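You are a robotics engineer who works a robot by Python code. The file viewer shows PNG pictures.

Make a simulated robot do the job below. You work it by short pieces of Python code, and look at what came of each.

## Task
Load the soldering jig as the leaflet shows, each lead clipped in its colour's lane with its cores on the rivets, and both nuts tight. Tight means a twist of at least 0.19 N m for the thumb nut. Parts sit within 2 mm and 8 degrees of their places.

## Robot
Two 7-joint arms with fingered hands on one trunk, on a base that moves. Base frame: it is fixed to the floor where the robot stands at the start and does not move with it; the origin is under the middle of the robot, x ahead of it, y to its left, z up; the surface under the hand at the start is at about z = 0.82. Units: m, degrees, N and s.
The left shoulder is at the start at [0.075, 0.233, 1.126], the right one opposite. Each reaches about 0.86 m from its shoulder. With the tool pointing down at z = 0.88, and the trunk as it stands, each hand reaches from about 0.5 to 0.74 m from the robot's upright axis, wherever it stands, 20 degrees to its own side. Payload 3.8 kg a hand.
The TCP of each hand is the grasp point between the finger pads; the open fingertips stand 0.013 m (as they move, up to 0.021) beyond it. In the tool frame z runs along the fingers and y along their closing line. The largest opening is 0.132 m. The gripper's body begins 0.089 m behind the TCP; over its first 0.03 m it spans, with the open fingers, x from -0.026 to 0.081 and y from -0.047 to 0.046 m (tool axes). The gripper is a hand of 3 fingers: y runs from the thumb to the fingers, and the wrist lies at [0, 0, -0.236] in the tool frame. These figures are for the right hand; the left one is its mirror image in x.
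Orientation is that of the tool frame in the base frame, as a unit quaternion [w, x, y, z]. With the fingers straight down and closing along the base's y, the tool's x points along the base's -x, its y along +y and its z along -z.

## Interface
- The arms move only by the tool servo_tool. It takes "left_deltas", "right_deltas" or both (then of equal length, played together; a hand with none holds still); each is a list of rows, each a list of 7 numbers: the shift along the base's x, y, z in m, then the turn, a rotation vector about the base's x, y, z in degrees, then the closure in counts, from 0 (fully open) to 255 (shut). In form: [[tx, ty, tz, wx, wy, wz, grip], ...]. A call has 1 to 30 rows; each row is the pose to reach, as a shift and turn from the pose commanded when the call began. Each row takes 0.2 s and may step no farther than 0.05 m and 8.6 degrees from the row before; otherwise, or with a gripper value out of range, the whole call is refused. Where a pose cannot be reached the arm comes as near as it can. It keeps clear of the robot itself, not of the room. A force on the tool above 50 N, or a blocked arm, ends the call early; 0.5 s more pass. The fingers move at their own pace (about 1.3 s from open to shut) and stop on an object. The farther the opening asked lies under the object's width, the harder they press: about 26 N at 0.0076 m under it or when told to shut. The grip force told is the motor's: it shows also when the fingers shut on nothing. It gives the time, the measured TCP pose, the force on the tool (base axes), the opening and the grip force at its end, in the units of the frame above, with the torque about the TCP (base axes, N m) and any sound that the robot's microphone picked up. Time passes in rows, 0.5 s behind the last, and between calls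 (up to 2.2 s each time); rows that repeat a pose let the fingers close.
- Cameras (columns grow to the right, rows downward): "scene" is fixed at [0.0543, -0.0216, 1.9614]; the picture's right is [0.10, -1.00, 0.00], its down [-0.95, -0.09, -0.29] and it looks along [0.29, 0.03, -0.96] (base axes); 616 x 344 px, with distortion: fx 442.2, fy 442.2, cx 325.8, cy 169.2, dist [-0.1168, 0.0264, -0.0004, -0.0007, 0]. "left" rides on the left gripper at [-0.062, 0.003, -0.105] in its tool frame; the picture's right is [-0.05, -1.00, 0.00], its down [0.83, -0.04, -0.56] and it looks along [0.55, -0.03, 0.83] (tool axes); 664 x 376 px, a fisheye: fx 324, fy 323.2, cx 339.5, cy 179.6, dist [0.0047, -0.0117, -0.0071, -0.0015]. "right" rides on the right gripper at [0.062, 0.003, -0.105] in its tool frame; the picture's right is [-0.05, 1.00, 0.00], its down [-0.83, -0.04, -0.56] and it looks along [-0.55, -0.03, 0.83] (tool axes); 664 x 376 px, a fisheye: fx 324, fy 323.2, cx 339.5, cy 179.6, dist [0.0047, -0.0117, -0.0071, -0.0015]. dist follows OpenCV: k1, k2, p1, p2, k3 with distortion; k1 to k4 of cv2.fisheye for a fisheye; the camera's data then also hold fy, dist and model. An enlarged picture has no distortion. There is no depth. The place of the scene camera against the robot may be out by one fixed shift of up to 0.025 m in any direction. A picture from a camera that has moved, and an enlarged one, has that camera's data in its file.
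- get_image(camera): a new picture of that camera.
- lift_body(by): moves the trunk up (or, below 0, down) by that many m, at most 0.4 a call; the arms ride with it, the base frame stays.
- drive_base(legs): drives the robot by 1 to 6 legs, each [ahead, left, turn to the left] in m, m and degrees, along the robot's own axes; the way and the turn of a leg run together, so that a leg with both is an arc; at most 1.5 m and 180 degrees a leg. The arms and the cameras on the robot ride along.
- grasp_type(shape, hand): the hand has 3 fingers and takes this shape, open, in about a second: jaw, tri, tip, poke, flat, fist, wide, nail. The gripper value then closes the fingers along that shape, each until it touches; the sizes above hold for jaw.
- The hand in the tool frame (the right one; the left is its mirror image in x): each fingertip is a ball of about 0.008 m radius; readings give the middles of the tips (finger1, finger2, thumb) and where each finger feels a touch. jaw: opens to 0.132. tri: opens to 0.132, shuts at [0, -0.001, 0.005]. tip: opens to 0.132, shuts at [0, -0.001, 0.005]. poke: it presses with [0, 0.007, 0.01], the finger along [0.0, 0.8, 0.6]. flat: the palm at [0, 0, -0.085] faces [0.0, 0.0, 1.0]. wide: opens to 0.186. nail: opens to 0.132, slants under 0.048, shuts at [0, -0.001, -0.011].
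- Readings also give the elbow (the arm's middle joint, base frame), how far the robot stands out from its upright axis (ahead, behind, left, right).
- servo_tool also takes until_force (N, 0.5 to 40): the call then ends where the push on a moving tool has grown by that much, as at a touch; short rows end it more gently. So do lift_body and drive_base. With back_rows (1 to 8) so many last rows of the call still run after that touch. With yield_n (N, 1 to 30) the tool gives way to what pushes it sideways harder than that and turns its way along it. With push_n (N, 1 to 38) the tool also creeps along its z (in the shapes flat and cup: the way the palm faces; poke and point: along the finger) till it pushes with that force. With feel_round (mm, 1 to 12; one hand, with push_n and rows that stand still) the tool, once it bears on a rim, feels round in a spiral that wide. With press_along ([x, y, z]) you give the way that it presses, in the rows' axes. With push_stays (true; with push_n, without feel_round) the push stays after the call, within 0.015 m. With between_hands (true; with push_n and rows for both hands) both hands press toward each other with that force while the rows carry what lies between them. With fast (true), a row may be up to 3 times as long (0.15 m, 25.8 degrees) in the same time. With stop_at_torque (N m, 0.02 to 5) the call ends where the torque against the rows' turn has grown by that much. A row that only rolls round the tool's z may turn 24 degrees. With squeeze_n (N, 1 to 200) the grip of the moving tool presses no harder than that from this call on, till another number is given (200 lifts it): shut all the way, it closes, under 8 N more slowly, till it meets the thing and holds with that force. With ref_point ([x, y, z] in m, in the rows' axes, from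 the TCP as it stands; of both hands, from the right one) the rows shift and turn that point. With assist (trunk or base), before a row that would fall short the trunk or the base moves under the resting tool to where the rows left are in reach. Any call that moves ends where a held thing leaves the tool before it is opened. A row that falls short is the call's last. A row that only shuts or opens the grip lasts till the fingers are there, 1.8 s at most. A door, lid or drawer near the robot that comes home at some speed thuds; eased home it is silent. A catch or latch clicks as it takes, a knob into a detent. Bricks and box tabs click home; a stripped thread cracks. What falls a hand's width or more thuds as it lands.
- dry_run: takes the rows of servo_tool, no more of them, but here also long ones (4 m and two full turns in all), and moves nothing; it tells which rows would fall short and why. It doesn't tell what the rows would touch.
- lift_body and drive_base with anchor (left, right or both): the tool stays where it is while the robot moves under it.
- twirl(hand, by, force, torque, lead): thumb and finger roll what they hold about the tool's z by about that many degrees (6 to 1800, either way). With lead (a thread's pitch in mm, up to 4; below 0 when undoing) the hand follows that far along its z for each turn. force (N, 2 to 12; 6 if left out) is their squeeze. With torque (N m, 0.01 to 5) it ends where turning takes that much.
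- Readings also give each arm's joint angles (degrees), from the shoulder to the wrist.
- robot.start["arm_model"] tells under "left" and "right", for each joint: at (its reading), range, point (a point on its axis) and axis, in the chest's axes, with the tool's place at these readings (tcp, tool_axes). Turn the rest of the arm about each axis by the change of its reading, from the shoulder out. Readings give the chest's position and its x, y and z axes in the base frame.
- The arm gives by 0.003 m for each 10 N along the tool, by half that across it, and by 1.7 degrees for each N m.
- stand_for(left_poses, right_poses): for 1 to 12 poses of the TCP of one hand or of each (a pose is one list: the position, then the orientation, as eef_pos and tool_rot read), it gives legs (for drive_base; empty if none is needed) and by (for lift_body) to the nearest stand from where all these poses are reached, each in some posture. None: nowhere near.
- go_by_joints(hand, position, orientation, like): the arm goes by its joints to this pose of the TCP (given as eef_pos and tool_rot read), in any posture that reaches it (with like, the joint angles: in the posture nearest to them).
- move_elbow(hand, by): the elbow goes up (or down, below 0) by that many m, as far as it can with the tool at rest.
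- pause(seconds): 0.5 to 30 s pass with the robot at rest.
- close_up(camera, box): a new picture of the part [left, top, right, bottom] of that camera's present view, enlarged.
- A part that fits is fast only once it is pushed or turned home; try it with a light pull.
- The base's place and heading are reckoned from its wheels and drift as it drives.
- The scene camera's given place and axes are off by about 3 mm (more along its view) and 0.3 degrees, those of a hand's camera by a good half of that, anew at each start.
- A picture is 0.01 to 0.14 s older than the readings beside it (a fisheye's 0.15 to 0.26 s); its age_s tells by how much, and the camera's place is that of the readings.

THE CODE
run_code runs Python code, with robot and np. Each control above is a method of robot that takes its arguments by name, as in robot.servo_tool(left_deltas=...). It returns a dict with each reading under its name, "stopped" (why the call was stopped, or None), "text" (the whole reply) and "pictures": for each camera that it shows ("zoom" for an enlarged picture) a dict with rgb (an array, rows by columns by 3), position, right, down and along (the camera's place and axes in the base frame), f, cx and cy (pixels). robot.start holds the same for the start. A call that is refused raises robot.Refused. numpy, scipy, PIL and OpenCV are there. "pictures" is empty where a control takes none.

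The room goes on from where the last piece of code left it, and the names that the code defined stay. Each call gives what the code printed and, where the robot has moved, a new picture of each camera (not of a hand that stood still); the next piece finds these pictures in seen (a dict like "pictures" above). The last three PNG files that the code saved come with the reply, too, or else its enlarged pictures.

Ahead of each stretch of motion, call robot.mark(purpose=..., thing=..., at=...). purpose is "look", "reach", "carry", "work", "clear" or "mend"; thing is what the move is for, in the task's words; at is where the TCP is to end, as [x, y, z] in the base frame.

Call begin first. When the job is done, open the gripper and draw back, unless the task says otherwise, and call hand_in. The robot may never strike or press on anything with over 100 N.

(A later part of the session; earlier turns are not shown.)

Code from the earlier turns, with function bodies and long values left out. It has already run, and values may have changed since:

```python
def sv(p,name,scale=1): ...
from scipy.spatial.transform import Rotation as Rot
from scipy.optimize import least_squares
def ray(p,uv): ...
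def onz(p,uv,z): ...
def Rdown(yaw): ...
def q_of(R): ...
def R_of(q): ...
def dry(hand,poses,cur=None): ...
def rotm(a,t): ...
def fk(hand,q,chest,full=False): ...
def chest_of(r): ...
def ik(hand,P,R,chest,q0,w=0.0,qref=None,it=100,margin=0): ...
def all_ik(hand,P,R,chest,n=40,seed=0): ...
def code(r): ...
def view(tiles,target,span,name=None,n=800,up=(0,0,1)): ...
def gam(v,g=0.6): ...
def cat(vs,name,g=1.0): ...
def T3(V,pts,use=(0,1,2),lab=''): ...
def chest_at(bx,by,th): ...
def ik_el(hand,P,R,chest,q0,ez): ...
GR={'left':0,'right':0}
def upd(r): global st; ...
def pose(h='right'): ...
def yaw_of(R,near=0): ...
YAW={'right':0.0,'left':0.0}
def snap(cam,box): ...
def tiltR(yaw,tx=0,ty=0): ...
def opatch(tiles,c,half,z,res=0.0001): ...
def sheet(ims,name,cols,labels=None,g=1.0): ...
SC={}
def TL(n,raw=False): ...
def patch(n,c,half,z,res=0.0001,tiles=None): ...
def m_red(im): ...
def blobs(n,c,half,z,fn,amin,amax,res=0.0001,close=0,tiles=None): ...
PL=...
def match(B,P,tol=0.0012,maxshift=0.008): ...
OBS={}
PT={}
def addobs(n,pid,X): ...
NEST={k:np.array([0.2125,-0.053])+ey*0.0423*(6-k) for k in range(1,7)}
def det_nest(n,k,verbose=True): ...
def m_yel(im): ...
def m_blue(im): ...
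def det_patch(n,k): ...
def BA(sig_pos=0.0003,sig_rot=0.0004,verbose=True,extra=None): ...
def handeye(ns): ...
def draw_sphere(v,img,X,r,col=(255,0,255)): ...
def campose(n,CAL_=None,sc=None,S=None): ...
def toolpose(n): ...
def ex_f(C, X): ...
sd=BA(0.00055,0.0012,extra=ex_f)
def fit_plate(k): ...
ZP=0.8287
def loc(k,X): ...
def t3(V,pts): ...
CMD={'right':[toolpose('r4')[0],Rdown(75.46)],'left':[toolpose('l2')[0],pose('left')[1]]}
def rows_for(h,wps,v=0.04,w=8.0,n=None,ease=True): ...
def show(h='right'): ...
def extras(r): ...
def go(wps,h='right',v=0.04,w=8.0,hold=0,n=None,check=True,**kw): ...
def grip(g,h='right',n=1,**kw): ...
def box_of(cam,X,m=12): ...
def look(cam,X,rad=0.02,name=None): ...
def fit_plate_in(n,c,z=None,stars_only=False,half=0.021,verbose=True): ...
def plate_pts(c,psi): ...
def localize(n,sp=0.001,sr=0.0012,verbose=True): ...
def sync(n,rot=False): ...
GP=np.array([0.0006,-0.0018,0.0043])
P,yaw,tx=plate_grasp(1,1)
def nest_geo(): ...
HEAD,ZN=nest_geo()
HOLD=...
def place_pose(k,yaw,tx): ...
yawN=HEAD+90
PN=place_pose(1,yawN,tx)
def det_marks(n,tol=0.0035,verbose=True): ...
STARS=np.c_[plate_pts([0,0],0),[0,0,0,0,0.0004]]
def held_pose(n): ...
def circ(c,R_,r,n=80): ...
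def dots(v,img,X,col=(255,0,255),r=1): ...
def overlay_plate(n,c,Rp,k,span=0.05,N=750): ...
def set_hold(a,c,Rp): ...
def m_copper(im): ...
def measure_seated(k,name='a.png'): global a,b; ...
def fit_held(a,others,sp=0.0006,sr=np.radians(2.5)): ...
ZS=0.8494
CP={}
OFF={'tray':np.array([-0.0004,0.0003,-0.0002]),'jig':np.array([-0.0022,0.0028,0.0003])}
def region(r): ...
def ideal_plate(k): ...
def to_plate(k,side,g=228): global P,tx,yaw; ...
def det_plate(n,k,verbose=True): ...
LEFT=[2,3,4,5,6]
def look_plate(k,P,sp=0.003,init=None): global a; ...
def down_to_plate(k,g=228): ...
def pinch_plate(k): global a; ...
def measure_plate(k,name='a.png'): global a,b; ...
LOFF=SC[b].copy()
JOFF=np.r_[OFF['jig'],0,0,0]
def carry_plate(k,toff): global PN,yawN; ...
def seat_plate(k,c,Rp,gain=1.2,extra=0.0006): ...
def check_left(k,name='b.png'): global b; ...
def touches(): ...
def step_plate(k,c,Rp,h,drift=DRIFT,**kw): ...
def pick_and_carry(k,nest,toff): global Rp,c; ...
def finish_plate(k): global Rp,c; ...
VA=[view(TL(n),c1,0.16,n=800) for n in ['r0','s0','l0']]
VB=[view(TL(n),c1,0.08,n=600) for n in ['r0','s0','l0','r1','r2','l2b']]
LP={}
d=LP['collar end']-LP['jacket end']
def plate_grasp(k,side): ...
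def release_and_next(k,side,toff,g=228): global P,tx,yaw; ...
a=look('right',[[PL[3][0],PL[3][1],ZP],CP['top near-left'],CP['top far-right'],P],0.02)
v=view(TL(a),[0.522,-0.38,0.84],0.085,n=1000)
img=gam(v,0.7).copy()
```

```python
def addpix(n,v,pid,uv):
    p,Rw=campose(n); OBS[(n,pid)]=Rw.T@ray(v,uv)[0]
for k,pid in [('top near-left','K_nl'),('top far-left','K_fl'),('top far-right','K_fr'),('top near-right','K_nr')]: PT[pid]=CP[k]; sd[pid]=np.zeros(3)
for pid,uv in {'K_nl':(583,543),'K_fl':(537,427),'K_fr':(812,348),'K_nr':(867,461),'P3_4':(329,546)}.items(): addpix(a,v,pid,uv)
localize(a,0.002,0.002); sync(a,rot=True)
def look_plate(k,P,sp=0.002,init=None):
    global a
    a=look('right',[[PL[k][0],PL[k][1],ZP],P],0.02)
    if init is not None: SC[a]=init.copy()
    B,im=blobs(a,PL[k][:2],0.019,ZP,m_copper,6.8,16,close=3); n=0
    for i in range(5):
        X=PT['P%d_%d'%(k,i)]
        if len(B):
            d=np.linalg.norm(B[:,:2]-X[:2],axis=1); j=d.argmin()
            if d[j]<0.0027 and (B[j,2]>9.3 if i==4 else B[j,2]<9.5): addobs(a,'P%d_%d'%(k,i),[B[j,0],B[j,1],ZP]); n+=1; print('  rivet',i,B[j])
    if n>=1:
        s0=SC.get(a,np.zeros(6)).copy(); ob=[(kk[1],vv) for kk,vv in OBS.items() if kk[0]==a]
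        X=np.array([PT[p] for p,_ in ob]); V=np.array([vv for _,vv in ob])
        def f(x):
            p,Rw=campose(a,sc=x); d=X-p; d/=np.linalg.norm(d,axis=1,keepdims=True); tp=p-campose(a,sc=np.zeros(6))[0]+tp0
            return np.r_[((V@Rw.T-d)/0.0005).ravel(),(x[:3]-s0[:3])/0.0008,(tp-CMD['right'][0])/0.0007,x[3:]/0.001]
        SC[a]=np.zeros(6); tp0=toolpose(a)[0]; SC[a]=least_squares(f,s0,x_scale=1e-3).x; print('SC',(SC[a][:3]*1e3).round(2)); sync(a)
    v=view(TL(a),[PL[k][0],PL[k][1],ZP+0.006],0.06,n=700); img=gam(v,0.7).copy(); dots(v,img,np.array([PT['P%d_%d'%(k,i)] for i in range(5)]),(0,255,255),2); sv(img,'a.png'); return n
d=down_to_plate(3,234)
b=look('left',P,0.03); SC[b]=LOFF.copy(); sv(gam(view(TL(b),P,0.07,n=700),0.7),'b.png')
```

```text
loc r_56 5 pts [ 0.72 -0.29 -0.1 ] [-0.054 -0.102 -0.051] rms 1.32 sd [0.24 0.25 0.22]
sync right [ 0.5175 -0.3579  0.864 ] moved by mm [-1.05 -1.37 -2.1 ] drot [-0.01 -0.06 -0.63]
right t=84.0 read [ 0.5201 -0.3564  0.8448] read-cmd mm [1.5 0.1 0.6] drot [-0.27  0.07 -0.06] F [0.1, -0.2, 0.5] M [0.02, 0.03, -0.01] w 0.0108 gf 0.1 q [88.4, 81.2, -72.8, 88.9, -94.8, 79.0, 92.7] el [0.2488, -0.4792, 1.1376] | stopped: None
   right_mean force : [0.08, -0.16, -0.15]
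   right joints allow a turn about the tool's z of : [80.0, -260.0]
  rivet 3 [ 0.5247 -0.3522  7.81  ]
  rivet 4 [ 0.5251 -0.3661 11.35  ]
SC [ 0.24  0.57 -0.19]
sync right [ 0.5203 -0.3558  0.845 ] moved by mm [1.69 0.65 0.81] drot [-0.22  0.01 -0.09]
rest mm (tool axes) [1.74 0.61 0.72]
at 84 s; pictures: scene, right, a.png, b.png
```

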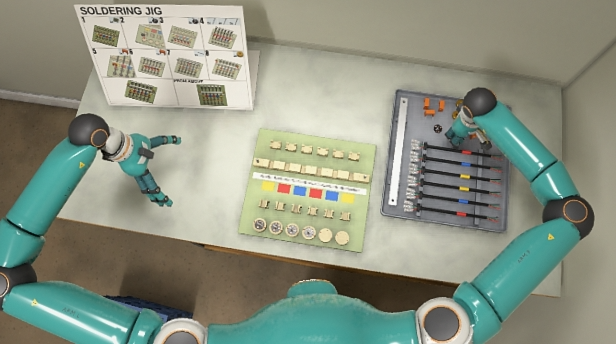

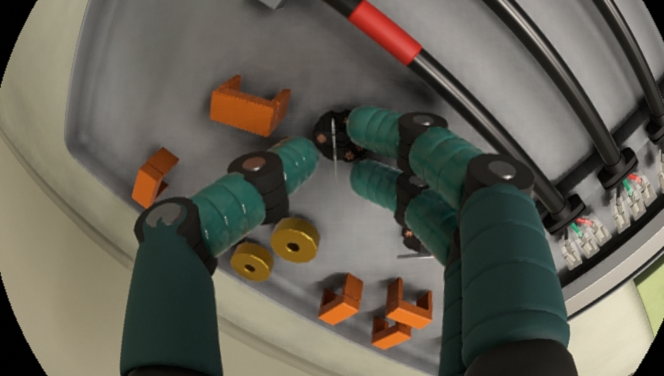

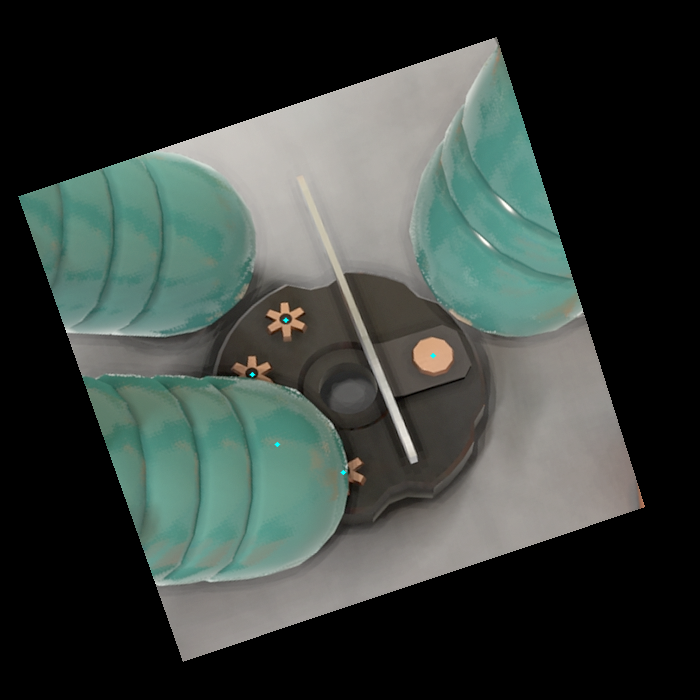

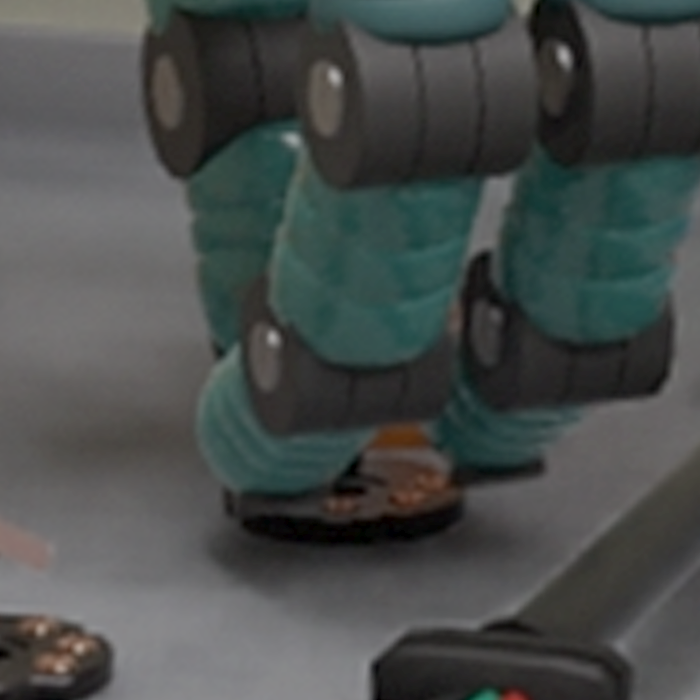

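```python
def pinch_plate(k,gain=0.8):
    global a
    d=(P-CMD['right'][0])*gain
    if np.linalg.norm(d)>0.0005: rows=[[float(x) for x in d]+[0,0,0,GR['right']]]*3; CMD['right'][0]=P.copy()
    else: rows=[[0,0,0,0,0,0,255]]
    last=rows[-1][:6]+[255]
    rows=rows+[last]*3 if rows[-1][6]!=255 else [last]*3
    r=upd(robot.servo_tool(right_deltas=rows,squeeze_n=7)); GR['right']=255; show(); extras(r)
    LEFT.remove(k); prev=SC.get(a)
    a=look('right',[[PL[k][0],PL[k][1],ZP],P],0.02); SC[a]=prev.copy()
    p,_=toolpose(a); SC[a][:3]+=CMD['right'][0]-p
    set_hold(a,np.array([PL[k][0],PL[k][1],ZP]),Rot.from_euler('z',PL[k][2],degrees=True).as_matrix())
    c,Rp=fit_held(a,[],sp=0.0006,sr=0.005); set_hold(a,c,Rp); print('HOLD',HOLD['t'])
    v=view(TL(a),c+[0,0,0.006],0.06,n=700); img=gam(v,0.7).copy(); dots(v,img,c+STARS@Rp.T,(0,255,255),2); dots(v,img,circ(c-Rp[:,2]*0.0003,Rp,0.0122)); sv(img,'a.png')
pinch_plate(3)
b=look('left',P,0.03); SC[b]=LOFF.copy(); sv(gam(view(TL(b),P,0.07,n=700),0.7),'b.png')
```

```text
right t=85.8 read [ 0.5191 -0.3561  0.8455] read-cmd mm [0.5 0.4 1.3] drot [-0.27  0.07 -0.06] F [-0.9, 0.9, 0.7] M [-0.01, 0.0, 0.0] w 0.0001 gf 6.9 q [88.2, 81.5, -72.8, 89.1, -94.8, 78.9, 92.7] el [0.2448, -0.4798, 1.1366] | stopped: None
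   right_mean force : [0.02, 0.03, 0.61]
   right_touch : [[0.012, -0.0011, 0.0052], [-0.0109, -0.0002, 0.0057], [-0.0002, -0.0033, 0.0059]]
   right joints allow a turn about the tool's z of : [80.0, -260.0]
held obs [] res 0.0 shift mm [0. 0. 0.] rot [0. 0. 0.]
  centre [ 0.5194 -0.3587  0.8287] normal [0. 0. 1.] heading 126.42
HOLD [0.0006 0.0002 0.0156]
at 86 s; pictures: scene, right, a.png, b.png
```

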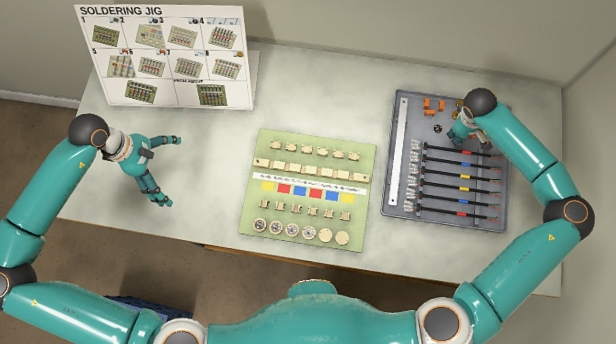

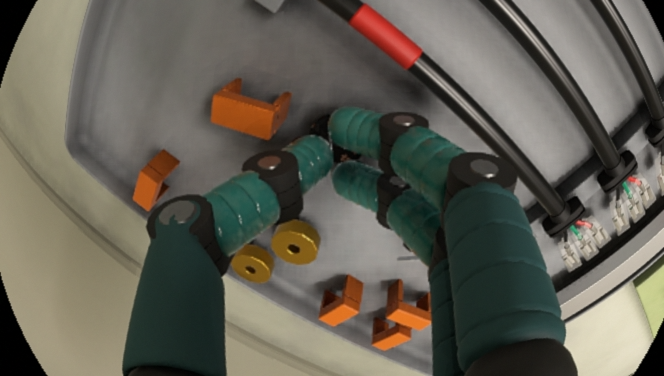

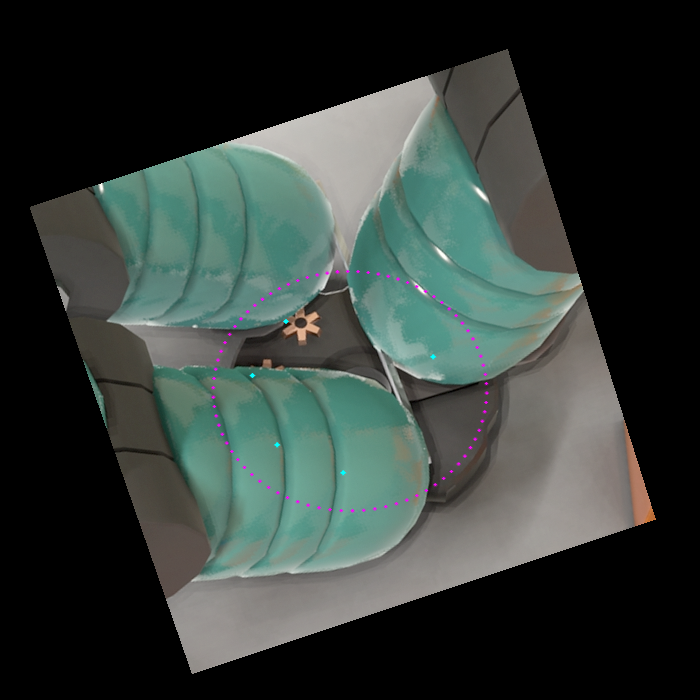

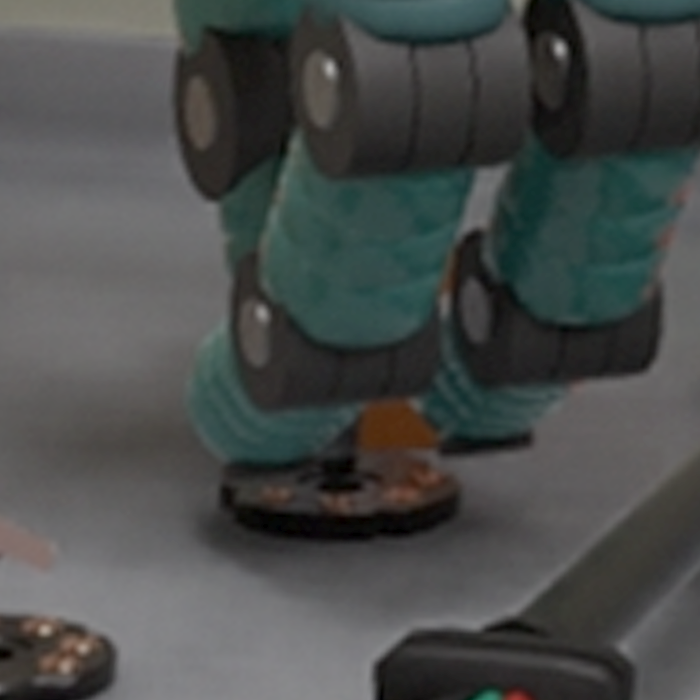

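```python
v=view(TL(a),np.array([PL[3][0],PL[3][1],ZP+0.006]),0.06,n=700); X=onz(v,[(301,323)],ZP)[0]; dxy=X-PT['P3_3']; print(dxy)
set_hold(a,np.array([PL[3][0],PL[3][1],ZP])+dxy*[1,1,0],Rot.from_euler('z',PL[3][2],degrees=True).as_matrix()); print(HOLD['t'])
def carry_plate(k,toff,jadd=(0,0,0)):
    global yawN,PN
    OFF['tray']=np.array(toff); OFF['jig']=JOFF[:3].copy()+np.array(jadd); JOFF[:3]=OFF['jig']; region('jig')
    yawN=HEAD+(90 if tx<0 else 270); PN=np.r_[NEST[k],ZS]-tiltR(yawN,tx).apply(HOLD['t'])
    robot.mark(purpose='carry',thing='plate',at=list(map(float,PN)))
    p0=CMD['right'][0]; y0=YAW['right']; u=(PN-p0)[:2]; u=u/np.linalg.norm(u)
    go([(p0+[0,0,0.024],y0,255,tx),(np.r_[p0[:2]+0.03*u,0.912],y0+0.08*(yawN-y0),255,tx),(np.r_[PN[:2]-0.03*u,0.912],y0+0.93*(yawN-y0),255,tx),(PN+[0,0,0.02],yawN,255,tx),(PN+[0,0,0.008],yawN,255,tx)],v=0.04,w=8.45,hold=0)
    upd(robot.pause(seconds=0.8)); show()
    return measure_plate(k)
c,Rp=carry_plate(5,[0.0003,0.0003,-0.0002],jadd=[0.002,-0.001,0])
```

```text
[ 0.0002 -0.0014  0.    ]
[ 0.0013 -0.0011  0.0158]
Traceback (most recent call last):
  File "code70", line 13, in <module>
    c,Rp=carry_plate(5,[0.0003,0.0003,-0.0002],jadd=[0.002,-0.001,0])
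         ~~~~~~~~~~~^^^^^^^^^^^^^^^^^^^^^^^^^^^^^^^^^^^^^^^^^^^^^^^^^
  File "code70", line 10, in carry_plate
    go([(p0+[0,0,0.024],y0,255,tx),(np.r_[p0[:2]+0.03*u,0.912],y0+0.08*(yawN-y0),255,tx),(np.r_[PN[:2]-0.03*u,0.912],y0+0.93*(yawN-y0),255,tx),(PN+[0,0,0.02],yawN,255,tx),(PN+[0,0,0.008],yawN,255,tx)],v=0.04,w=8.45,hold=0)
    ~~^^^^^^^^^^^^^^^^^^^^^^^^^^^^^^^^^^^^^^^^^^^^^^^^^^^^^^^^^^^^^^^^^^^^^^^^^^^^^^^^^^^^^^^^^^^^^^^^^^^^^^^^^^^^^^^^^^^^^^^^^^^^^^^^^^^^^^^^^^^^^^^^^^^^^^^^^^^^^^^^^^^^^^^^^^^^^^^^^^^^^^^^^^^^^^^^^^^^^^^^^^^^^^^^^^^^^^^^
  File "code33", line 38, in go
    if 'would fall short' in d['text']: raise RuntimeError(d['text'])
                                        ^^^^^^^^^^^^^^^^^^^^^^^^^^^^^
RuntimeError: right hand would fall short: row 23, 24, 25, 26, 27 (row 23: joint 1, 3, 7 at its end (1 is at the shoulder); short by 0.007 m and 123.0 degrees; another posture of the arm reaches the last pose; with assist the robot looks for a place from which the rows are in reach)
right fingertips at the last pose, as now bent (base frame): [[0.229, -0.007, 0.868], [0.218, -0.029, 0.868], [0.21, -0.012, 0.871]]
at 86 s; pictures: scene
```

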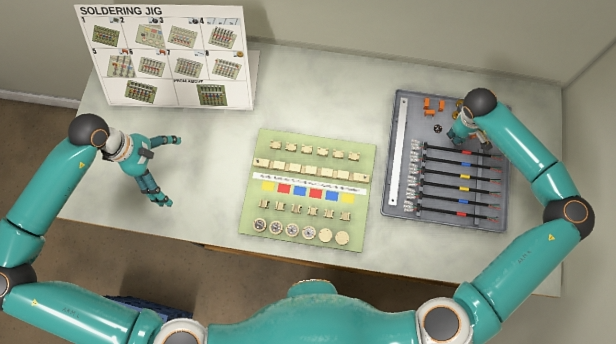

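```python
_rows_for=rows_for
def rows_for(h,wps,v=0.04,w=8.0,n=None,ease=True):
    rows,K=_rows_for(h,wps,v,w,n,ease); prev=np.zeros(3)
    for r_ in rows:
        rv=np.array(r_[3:6]); m=np.linalg.norm(rv)
        if m>90:
            alt=rv*(m-360)/m
            if np.linalg.norm(alt-prev)<np.linalg.norm(rv-prev): rv=alt
        r_[3:6]=[float(x) for x in rv]; prev=rv
    return rows,K
c,Rp=carry_plate(5,[0.0003,0.0003,-0.0002])
```

```text
right t=91.7 read [ 0.2187 -0.0149  0.8728] read-cmd mm [ 0.   1.1 -0. ] drot [-0.07  0.01 -0.19] F [0.2, 0.6, 0.4] M [0.0, -0.03, -0.01] w 0.0001 gf 6.4 q [99.9, 48.7, -71.1, 130.1, -86.5, 83.8, -43.1] el [0.3365, -0.3161, 1.1044] | stopped: None
   right_touch : [[0.012, 0.0004, 0.007], [-0.0111, -0.0002, 0.0068], [-0.0003, -0.0033, 0.0074]]
   right joints allow a turn about the tool's z of : [210.0, -130.0]
right t=92.5 read [ 0.2188 -0.015   0.873 ] read-cmd mm [0.1 1.  0.2] drot [-0.03  0.17 -0.2 ] F [0.0, 0.7, -0.3] M [0.0, 0.01, -0.02] w 0.0001 gf 7.0 q [99.9, 48.8, -71.0, 130.2, -86.5, 83.7, -43.1] el [0.3384, -0.3191, 1.1035] | stopped: None
r_61 [(4, 0, 6.4), (4, 1, 6.5), (5, 0, 6.6)]
loc r_61 3 pts [-0.43 -1.85  0.44] [-0.004  0.001 -0.004] rms 0.68 sd [0.16 0.17 0.18]
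loc l_62 14 pts [ 0.35 -0.3  -0.15] [-0.049 -0.038  0.049] rms 0.62 sd [0.33 0.23 0.37]
sync right [ 0.2181 -0.0174  0.8741] moved by mm [-0.63 -1.4   1.28] drot [-0.07  0.06 -0.2 ]
held obs [('r_61', 3, 9.2)] res 0.12 shift mm [ 0.18  0.38 -0.25] rot [ 0.67 -0.03  0.46]
  centre [ 0.2155 -0.0143  0.8584] normal [ 0.002 -0.014  1.   ] heading -24.50
to nest mm [ 0.4267  1.0101 -9.0263]
at 92 s; pictures: scene, right, a.png
```

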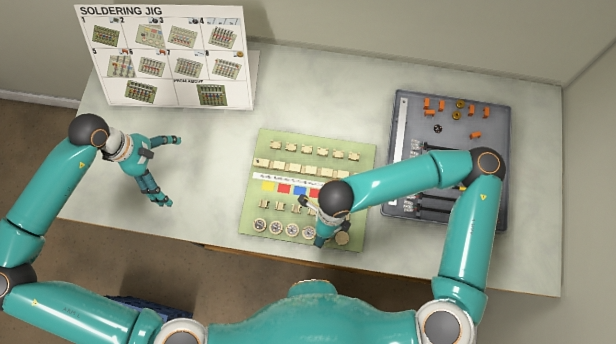

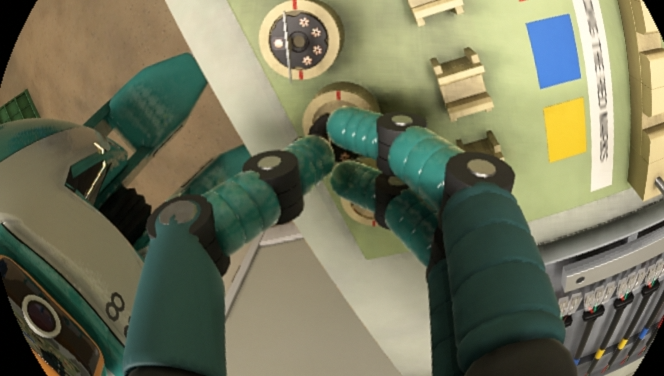

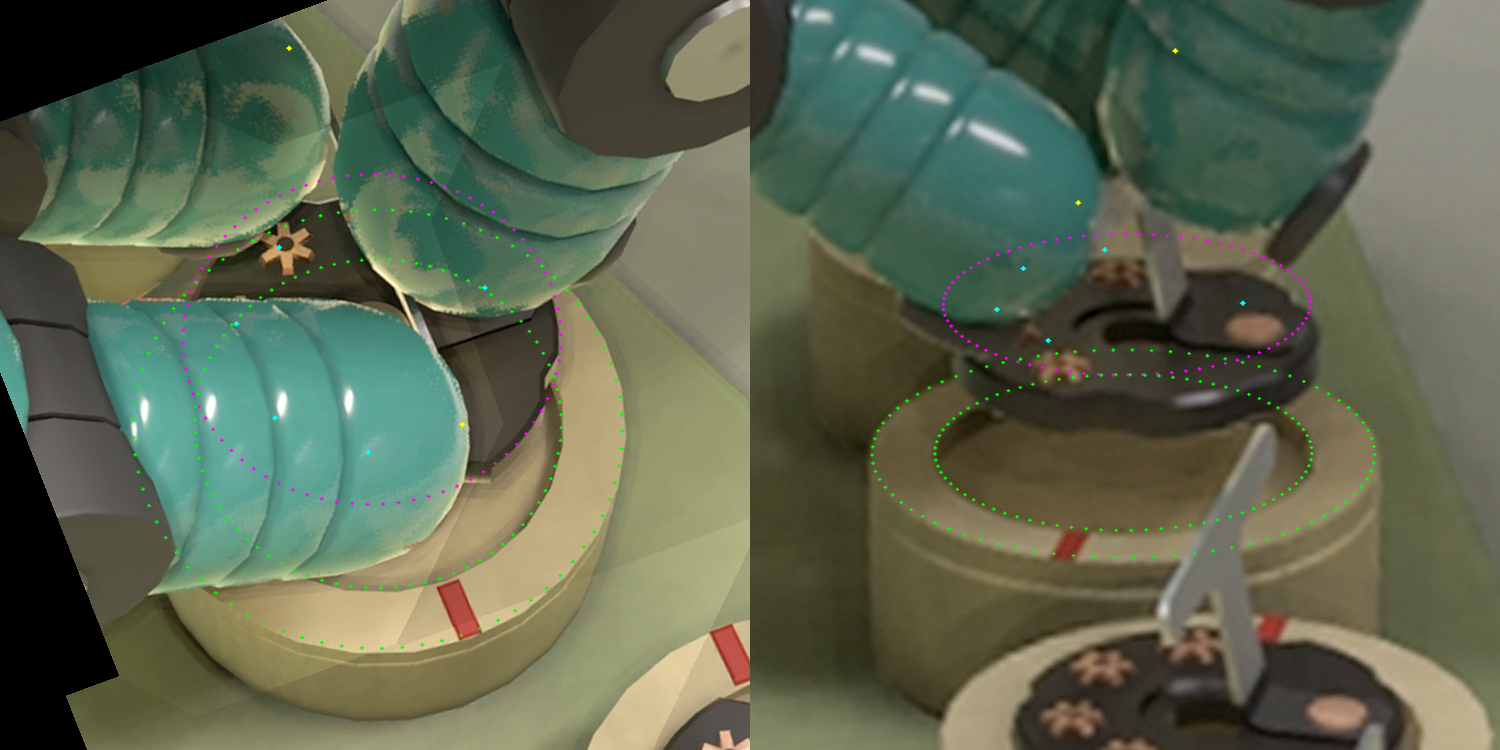

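```python
def vplate(n,c,k,span=0.05,N=750): return view(TL(n),(c+np.r_[NEST[k],ZN])/2,span,n=N)
def fit_manual(c,Rp,picks,sp=0.002,sr=0.05):
    ob=[(v['position'],ray(v,uv)[0],i) for v,i,uv in picks]
    def f(x):
        R2=Rot.from_rotvec(x[3:]).as_matrix()@Rp
        return np.r_[np.concatenate([np.cross(c+x[:3]+R2@STARS[i]-p,vv)/0.00013 for p,vv,i in ob]),x[:3]/sp,x[3:]/sr]
    s=least_squares(f,np.zeros(6),x_scale=1e-3); R2=Rot.from_rotvec(s.x[3:]).as_matrix()@Rp
    print('res',np.abs(s.fun[:-6]).max().round(2),'centre',c+s.x[:3],'normal',R2[:,2].round(3),'heading %.2f'%np.degrees(np.arctan2(R2[1,0],R2[0,0]))); return c+s.x[:3],R2
va,vb=vplate(a,c,5),vplate(b,c,5)
c,Rp=fit_manual(c,Rp,[(va,3,(286,245)),(vb,0,(312,366)),(vb,4,(504,329)),(vb,3,(367,271))]); print((np.r_[NEST[5],ZS]-c)*1e3)
set_hold(a,c,Rp); print(HOLD['t'])
sheet([overlay_plate(a,c,Rp,5),overlay_plate(b,c,Rp,5)],'a.png',2)
```

```text
res 0.8 centre [ 0.2145 -0.0149  0.8563] normal [-0.003  0.01   1.   ] heading -24.74
[ 1.456   1.606  -6.9258]
[ 0.0007 -0.0014  0.0182]
at 92 s; pictures: a.png
```

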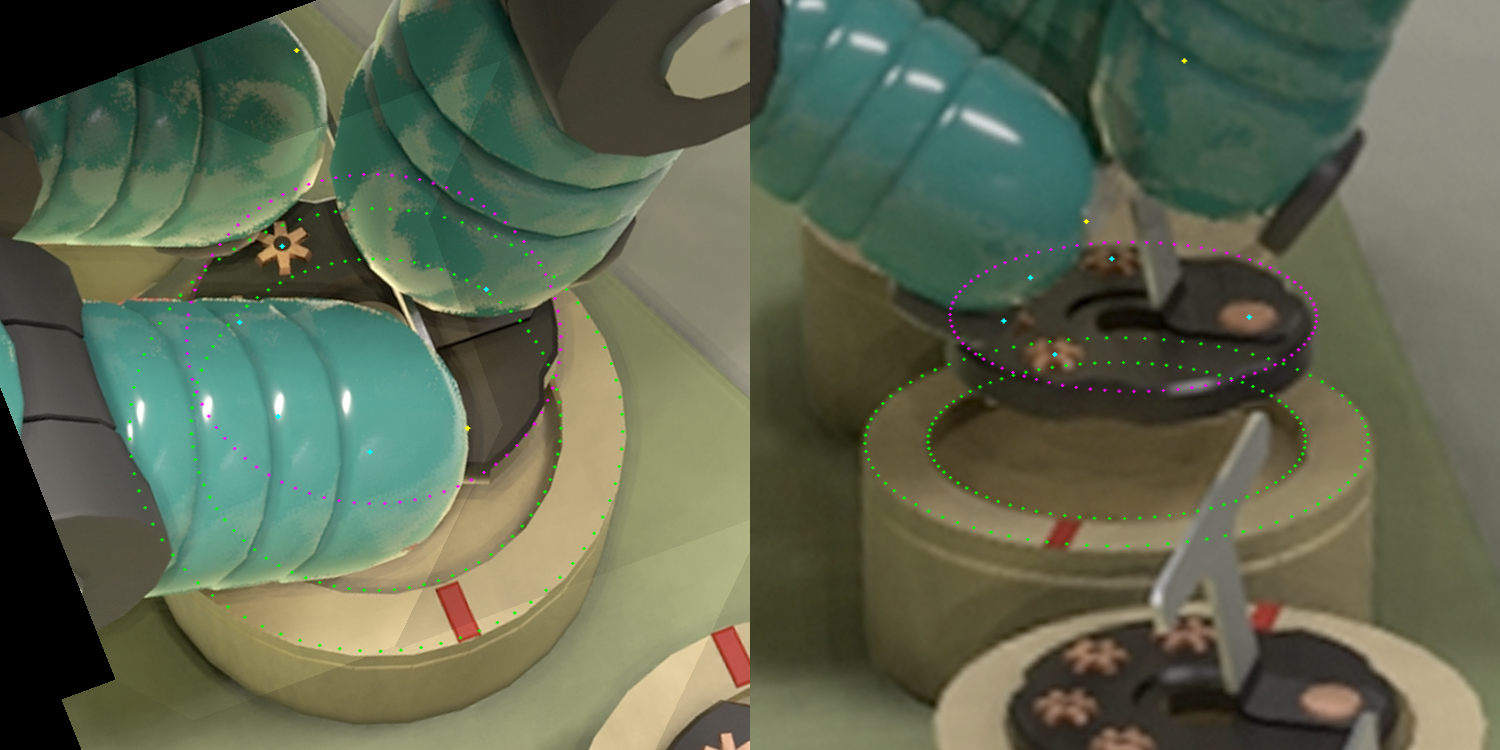

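```python
d=np.r_[NEST[5],ZS]-c; e=np.linalg.norm(d[:2])
c,Rp=step_plate(5,c,Rp,0.0025,drift=np.r_[d[:2]/e*0.0005,-0.0003],v=0.003)
```

```text
right t=93.5 read [ 0.2213 -0.0142  0.8685] read-cmd mm [ 2.1  1.9 -1.5] drot [-0.08  0.01 -0.13] F [0.0, 0.5, 0.5] M [-0.02, 0.01, 0.01] w 0.0001 gf 7.2 q [99.4, 48.6, -71.4, 129.7, -87.2, 83.5, -43.6] el [0.3386, -0.3189, 1.104] | stopped: None
   right_mean force : [-0.05, 0.02, -0.42]
   right_touch : [[0.0119, -0.0006, 0.0076], [-0.0111, 0.0008, 0.0071], [0.0003, -0.0024, 0.0077]]
   right joints allow a turn about the tool's z of : [210.0, -120.0]
r_63 [(4, 0, 6.5), (4, 1, 6.6), (5, 0, 6.6)]
loc r_63 3 pts [-0.64 -1.36  0.46] [0.011 0.002 0.041] rms 0.62 sd [0.16 0.16 0.17]
loc l_64 14 pts [ 0.34 -0.34 -0.1 ] [-0.045 -0.048  0.047] rms 0.61 sd [0.33 0.23 0.37]
sync right [ 0.2202 -0.0167  0.8695] moved by mm [ 1.04 -0.57 -0.54] drot [-0.04  0.02 -0.17]
held obs [('r_63', 3, 9.2), ('l_64', 3, 11.5)] res 1.55 shift mm [ 0.04 -0.36 -0.21] rot [ 0.55 -0.02  0.15]
  centre [ 0.2167 -0.0146  0.8515] normal [-0.003  0.001  1.   ] heading -24.63
to nest mm [-0.7362  1.3104 -2.0568]
at 94 s; pictures: scene, right, a.png
```

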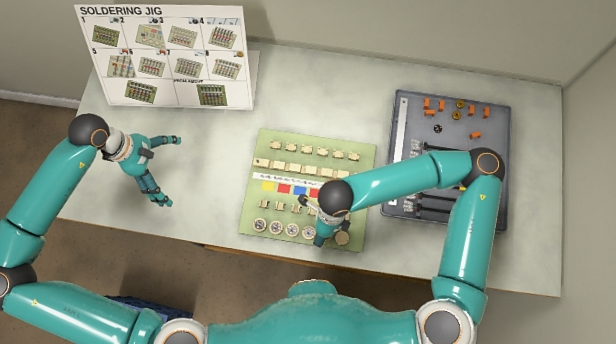

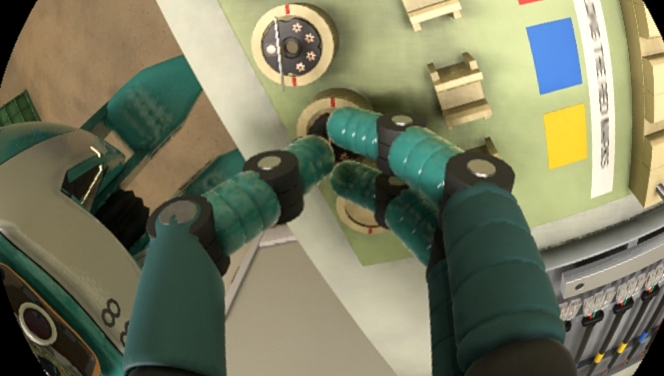

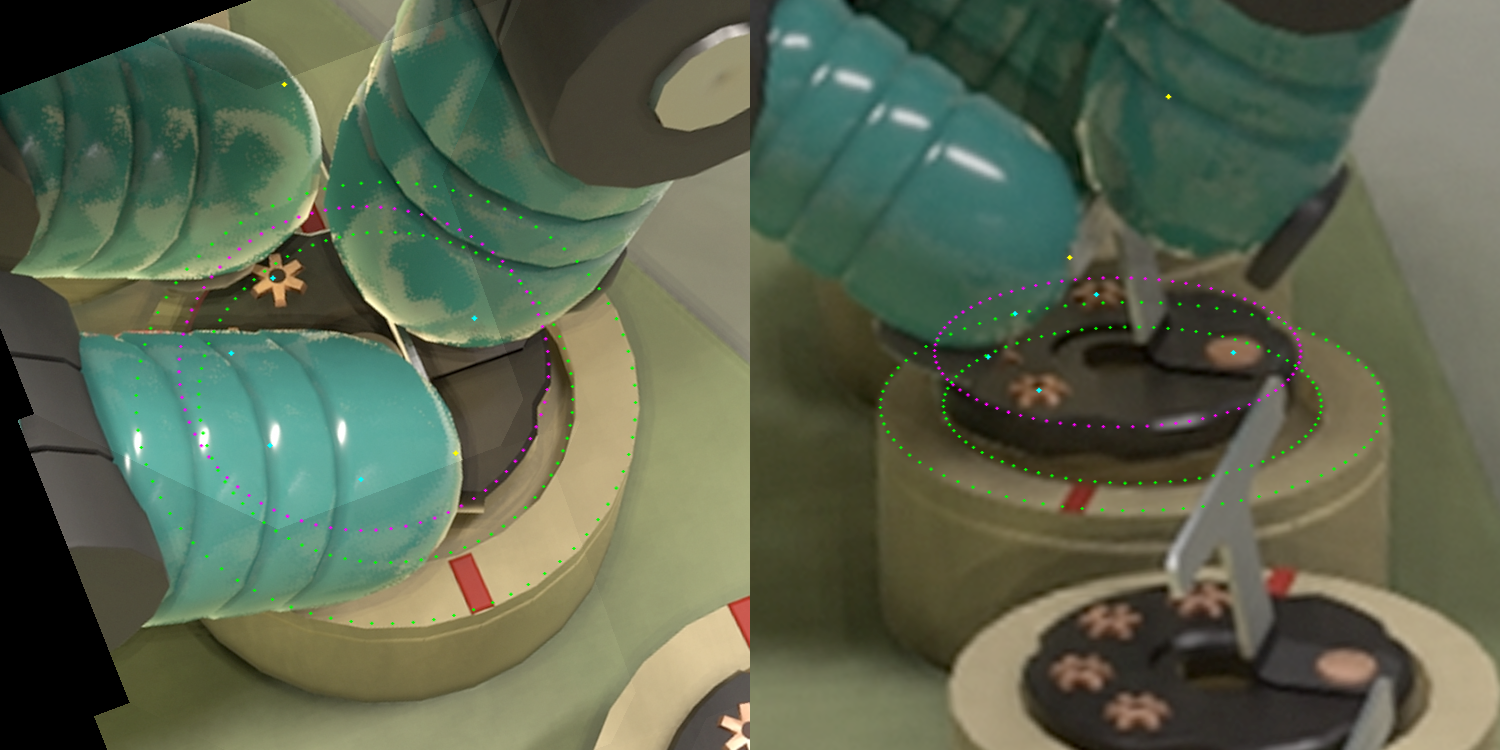

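```python
va,vb=vplate(a,c,5),vplate(b,c,5)
c,Rp=fit_manual(c,Rp,[(va,3,(278,277)),(vb,0,(289,390)),(vb,4,(483,352)),(vb,3,(346,293))],sp=0.001,sr=0.02); d=np.r_[NEST[5],ZS]-c; print(d*1e3)
_fit_held=fit_held
def fit_held(a,others,sp=0.0006,sr=np.radians(2.5)):
    if tx>0: return held_pose(a)
    return _fit_held(a,others,sp,sr)
c,Rp=step_plate(5,c,Rp,0.0023,drift=np.r_[d[:2]*0.1,0],v=0.003)
```

```text
res 0.99 centre [ 0.2167 -0.0142  0.8517] normal [-0.001  0.008  1.   ] heading -24.94
[-0.749   0.9471 -2.257 ]
right t=94.4 read [ 0.2207 -0.014   0.8697] read-cmd mm [1.2 1.8 0.2] drot [-0.08  0.01 -0.13] F [-1.1, 0.8, 0.6] M [0.0, 0.01, -0.03] w 0.0001 gf 7.4 q [99.5, 48.4, -71.5, 129.8, -87.2, 83.5, -43.3] el [0.338, -0.3157, 1.1057] | stopped: None
   right_mean force : [0.03, 0.15, 0.02]
   right_touch : [[0.0123, 0.0002, 0.0068], [-0.0115, 0.0, 0.0065], [0.0004, -0.0031, 0.0066]]
   right joints allow a turn about the tool's z of : [210.0, -120.0]
r_65 [(4, 0, 6.5), (4, 1, 6.7), (5, 0, 6.7)]
loc r_65 3 pts [-0.61 -1.98 -0.43] [ 0.008 -0.     0.035] rms 0.68 sd [0.16 0.16 0.17]
loc l_66 14 pts [ 0.36 -0.38 -0.12] [-0.047 -0.041  0.046] rms 0.62 sd [0.33 0.23 0.37]
sync right [ 0.2191 -0.0159  0.8695] moved by mm [-0.41 -0.05  0.04] drot [-0.06 -0.01 -0.14]
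to nest mm [ 0.3314  0.1501 -2.3338]
at 94 s; pictures: scene, a.png
```

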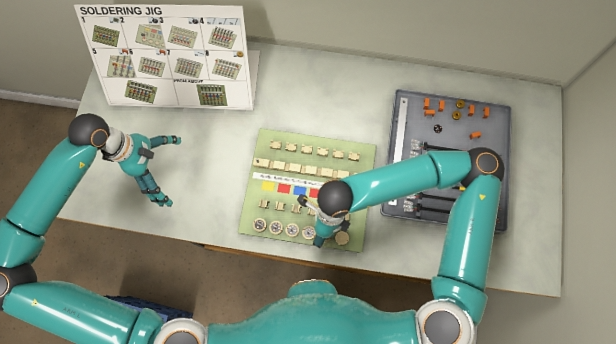

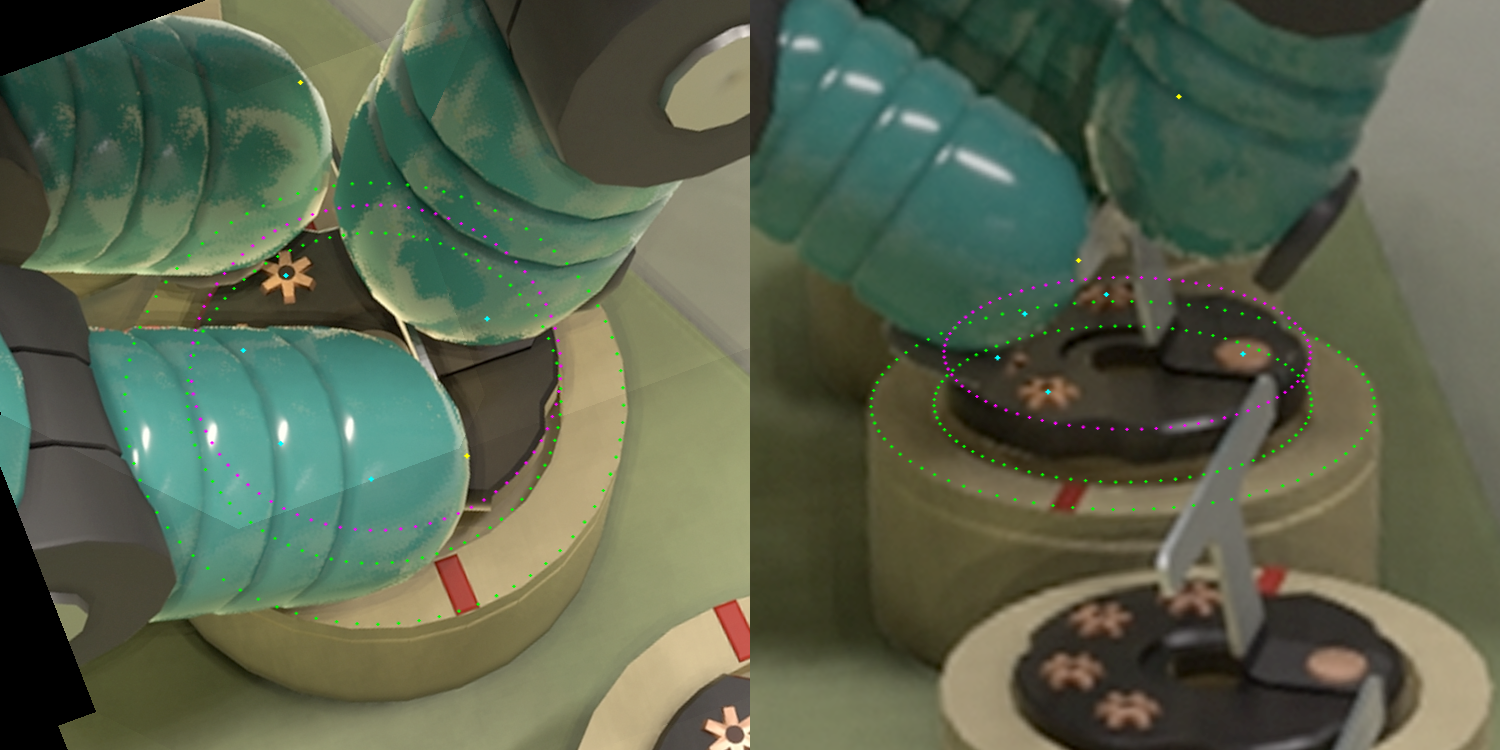

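```python
c,Rp=seat_plate(5,c,Rp,gain=0.6,extra=0.0005)
```

```text
right t=96.4 read [ 0.2188 -0.0122  0.8661] read-cmd mm [-0.5  3.6 -0.6] drot [-0.03  0.17 -0.2 ] F [0.0, 0.7, 0.8] M [0.01, -0.01, 0.03] w 0.0001 gf 7.1 q [99.2, 48.3, -71.7, 129.8, -87.7, 83.4, -43.3] el [0.3413, -0.3187, 1.1022] | stopped: None
   right_mean force : [0.29, 0.1, 0.87]
   right_touch : [[0.012, 0.0002, 0.0069], [-0.0108, -0.001, 0.0068], [-0.0006, -0.0026, 0.0066]]
   right joints allow a turn about the tool's z of : [210.0, -120.0]
r_67 [(4, 0, 6.5), (4, 1, 6.6), (5, 0, 6.3)]
loc r_67 3 pts [-0.21 -2.63  0.53] [-0.005 -0.004 -0.004] rms 0.40 sd [0.16 0.16 0.16]
loc l_68 14 pts [ 0.32 -0.29 -0.14] [-0.049 -0.039  0.045] rms 0.62 sd [0.33 0.23 0.37]
sync right [ 0.2187 -0.016   0.8671] moved by mm [-0.68 -0.19  0.36] drot [-0.03  0.06 -0.19]
to nest mm [0.8102 0.2303 0.1338]
at 96 s; pictures: scene, a.png
```

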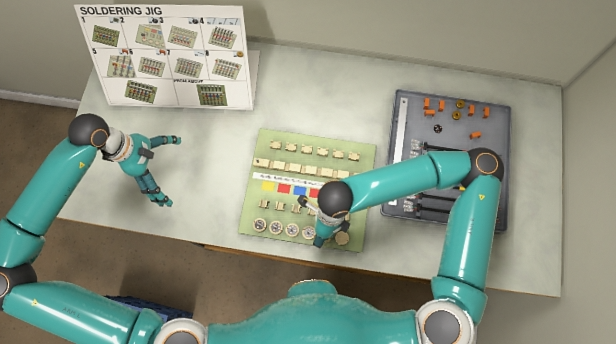

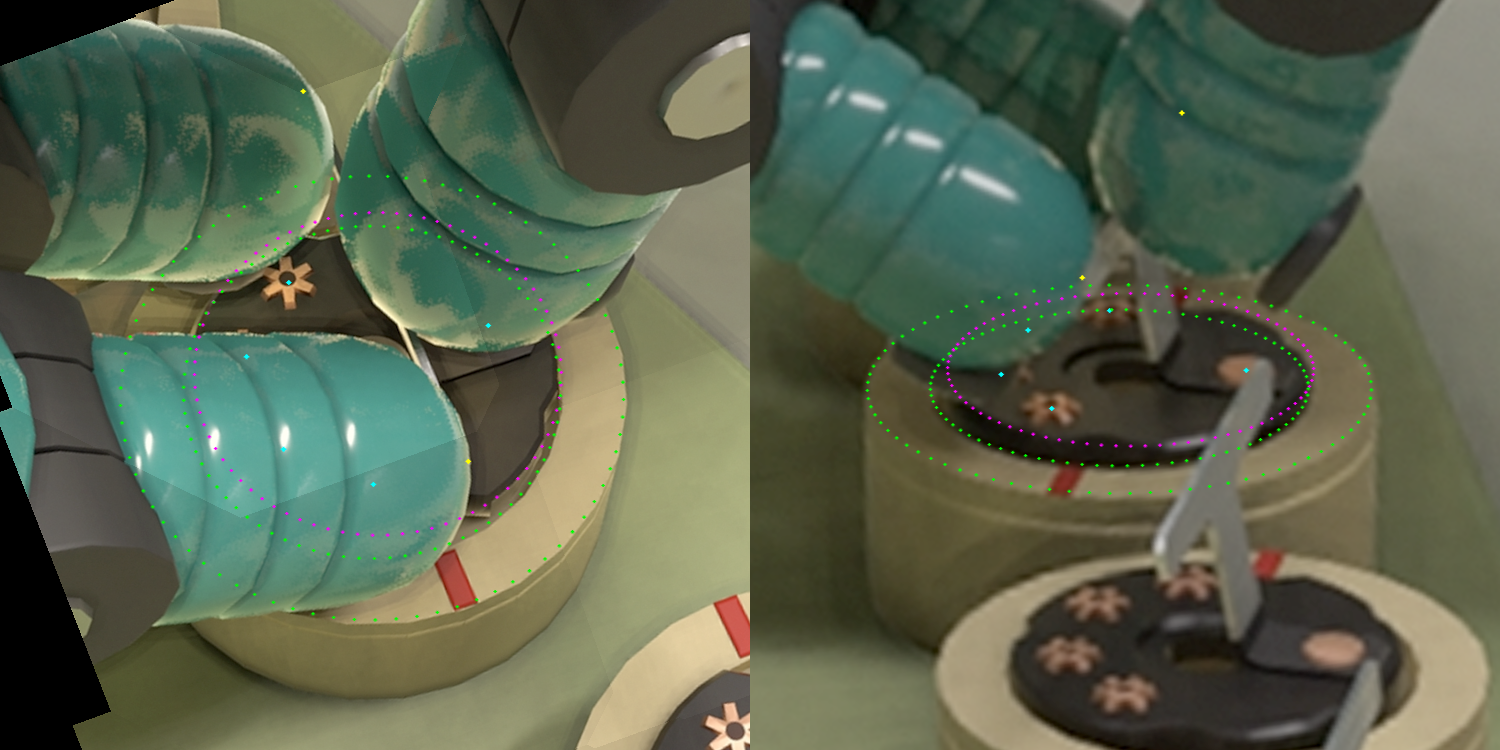

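```python
def plate_grasp(k,side):
    c=PL[k]; a_=np.radians(c[2]); X=np.array([c[0]-0.0002*np.cos(a_),c[1]-0.0002*np.sin(a_),ZP+0.0110])
    yaw=(c[2]+(90 if side>0 else 270))%360; tx=-11 if side>0 else 9.3
    return X-tiltR(yaw,tx).apply(GP+[0,-0.0007,0]),yaw,tx
def release_and_next(k,side,toff,g=228):
    global P,yaw,tx
    p0=CMD['right'][0].copy(); y0=YAW['right']; t0=tx
    robot.mark(purpose='clear',thing='plate',at=list(map(float,p0+[0,0,0.025])))
    upd(robot.servo_tool(right_deltas=[[0,0,0,0,0,0,g]])); GR['right']=g
    OFF['jig']=JOFF[:3].copy(); OFF['tray']=np.array(toff); region('tray'); p0=CMD['right'][0].copy()
    P,yaw,tx=plate_grasp(k,side)
    robot.mark(purpose='reach',thing='plate',at=list(map(float,P)))
    u=(P-p0)[:2]; u=u/np.linalg.norm(u)
    go([(p0+[0,0,0.022],y0,g,t0),(np.r_[p0[:2]+0.045*u,0.92],y0+0.1*(yaw-y0),g,t0),(np.r_[P[:2]-0.04*u,0.912],y0+0.93*(yaw-y0),g,tx),(P+[0,0,0.022],yaw,g,tx)],v=0.044,w=8.2,hold=5)
    return look_plate(k,P,init=np.r_[toff,0,0,0])
release_and_next(2,-1,[-0.0012,-0.002,-0.0002],g=230); check_left(5)
```

```text
right t=101.9 read [ 0.538  -0.2943  0.8649] read-cmd mm [ 2.3  2.2 -0.6] drot [-0.03 -0.03 -0.02] F [0.1, 0.1, 0.7] M [0.04, 0.02, -0.05] w 0.0133 gf 0.1 q [90.2, 80.0, -70.4, 85.8, -83.5, 73.4, -10.3] el [0.2539, -0.4704, 1.1369] | stopped: None
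   right_mean force : [-0.13, 0.27, -0.21]
   right joints allow a turn about the tool's z of : [180.0, -160.0]
loc l_70 17 pts [0.21 0.08 0.05] [-0.065 -0.079  0.065] rms 0.66 sd [0.29 0.21 0.34]
at 102 s; pictures: scene, right, a.png, b.png
```

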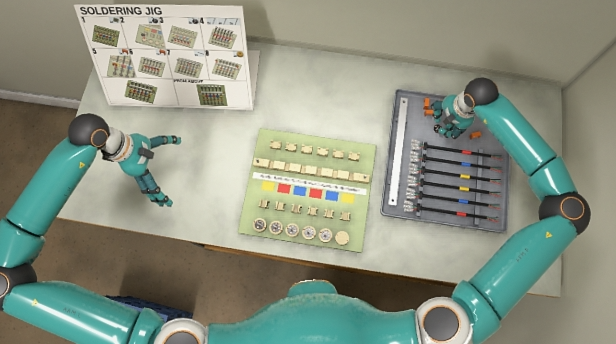

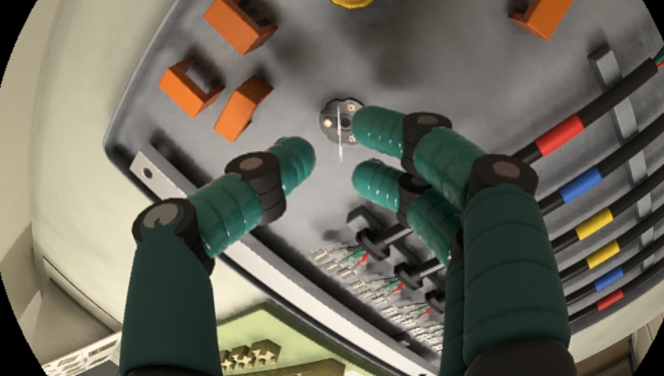

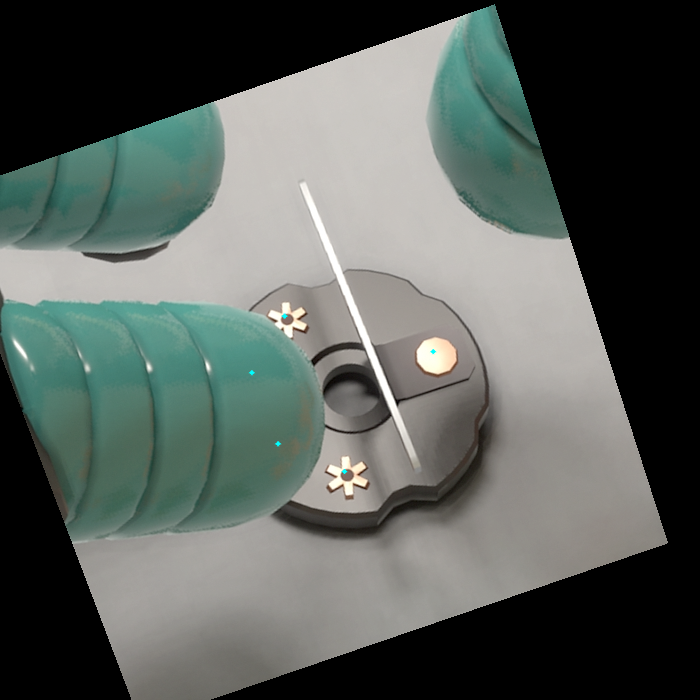

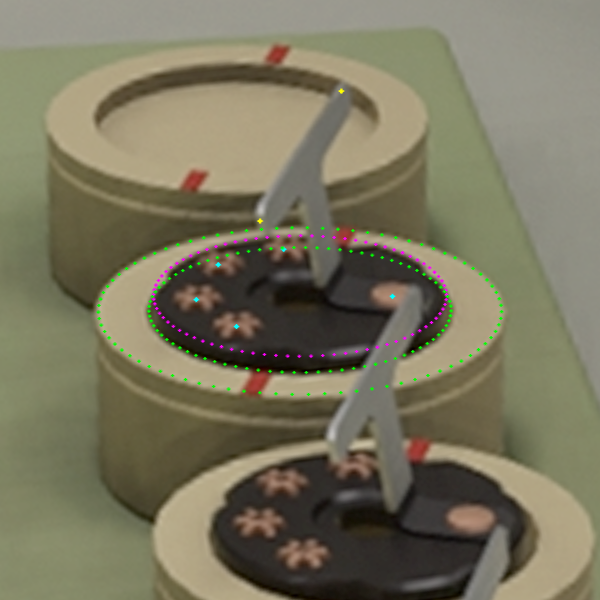

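```python
def manual_plate(k,picks):
    v=view(TL(a),[PL[k][0],PL[k][1],ZP+0.006],0.06,n=700)
    for i,uv in picks.items(): addpix(a,v,'P%d_%d'%(k,i),uv)
    localize(a,0.002,0.001); sync(a)
manual_plate(2,{3:(287,320),0:(347,476),4:(437,356)})
d=down_to_plate(2,230)
```

```text
loc r_69 3 pts [-1.74 -1.53 -0.61] [-0.     0.003  0.014] rms 0.83 sd [0.18 0.24 0.48]
sync right [ 0.5355 -0.2965  0.8642] moved by mm [-0.15  0.01 -1.33] drot [-0.04 -0.09  0.  ]
right t=103.4 read [ 0.5382 -0.2946  0.8448] read-cmd mm [2.5 1.9 1.3] drot [-0.18 -0.09  0.09] F [-0.4, -0.1, -0.3] M [0.01, 0.0, 0.0] w 0.0133 gf 0.0 q [88.3, 79.1, -70.9, 85.4, -84.5, 71.2, -10.4] el [0.2567, -0.4721, 1.1269] | stopped: None
   right_mean force : [-0.15, 0.15, -0.11]
   right joints allow a turn about the tool's z of : [180.0, -160.0]
  rivet 0 [ 0.542  -0.3017  6.89  ]
  rivet 2 [ 0.5301 -0.2967  7.2   ]
  rivet 4 [ 0.5439 -0.2876 10.52  ]
SC [-2.28 -2.13 -1.76]
sync right [ 0.5354 -0.2967  0.8435] moved by mm [-0.28 -0.19  0.  ] drot [-0.12 -0.09  0.03]
rest mm (tool axes) [ 0.07 -0.33  0.06]
at 103 s; pictures: scene, right, a.png
```

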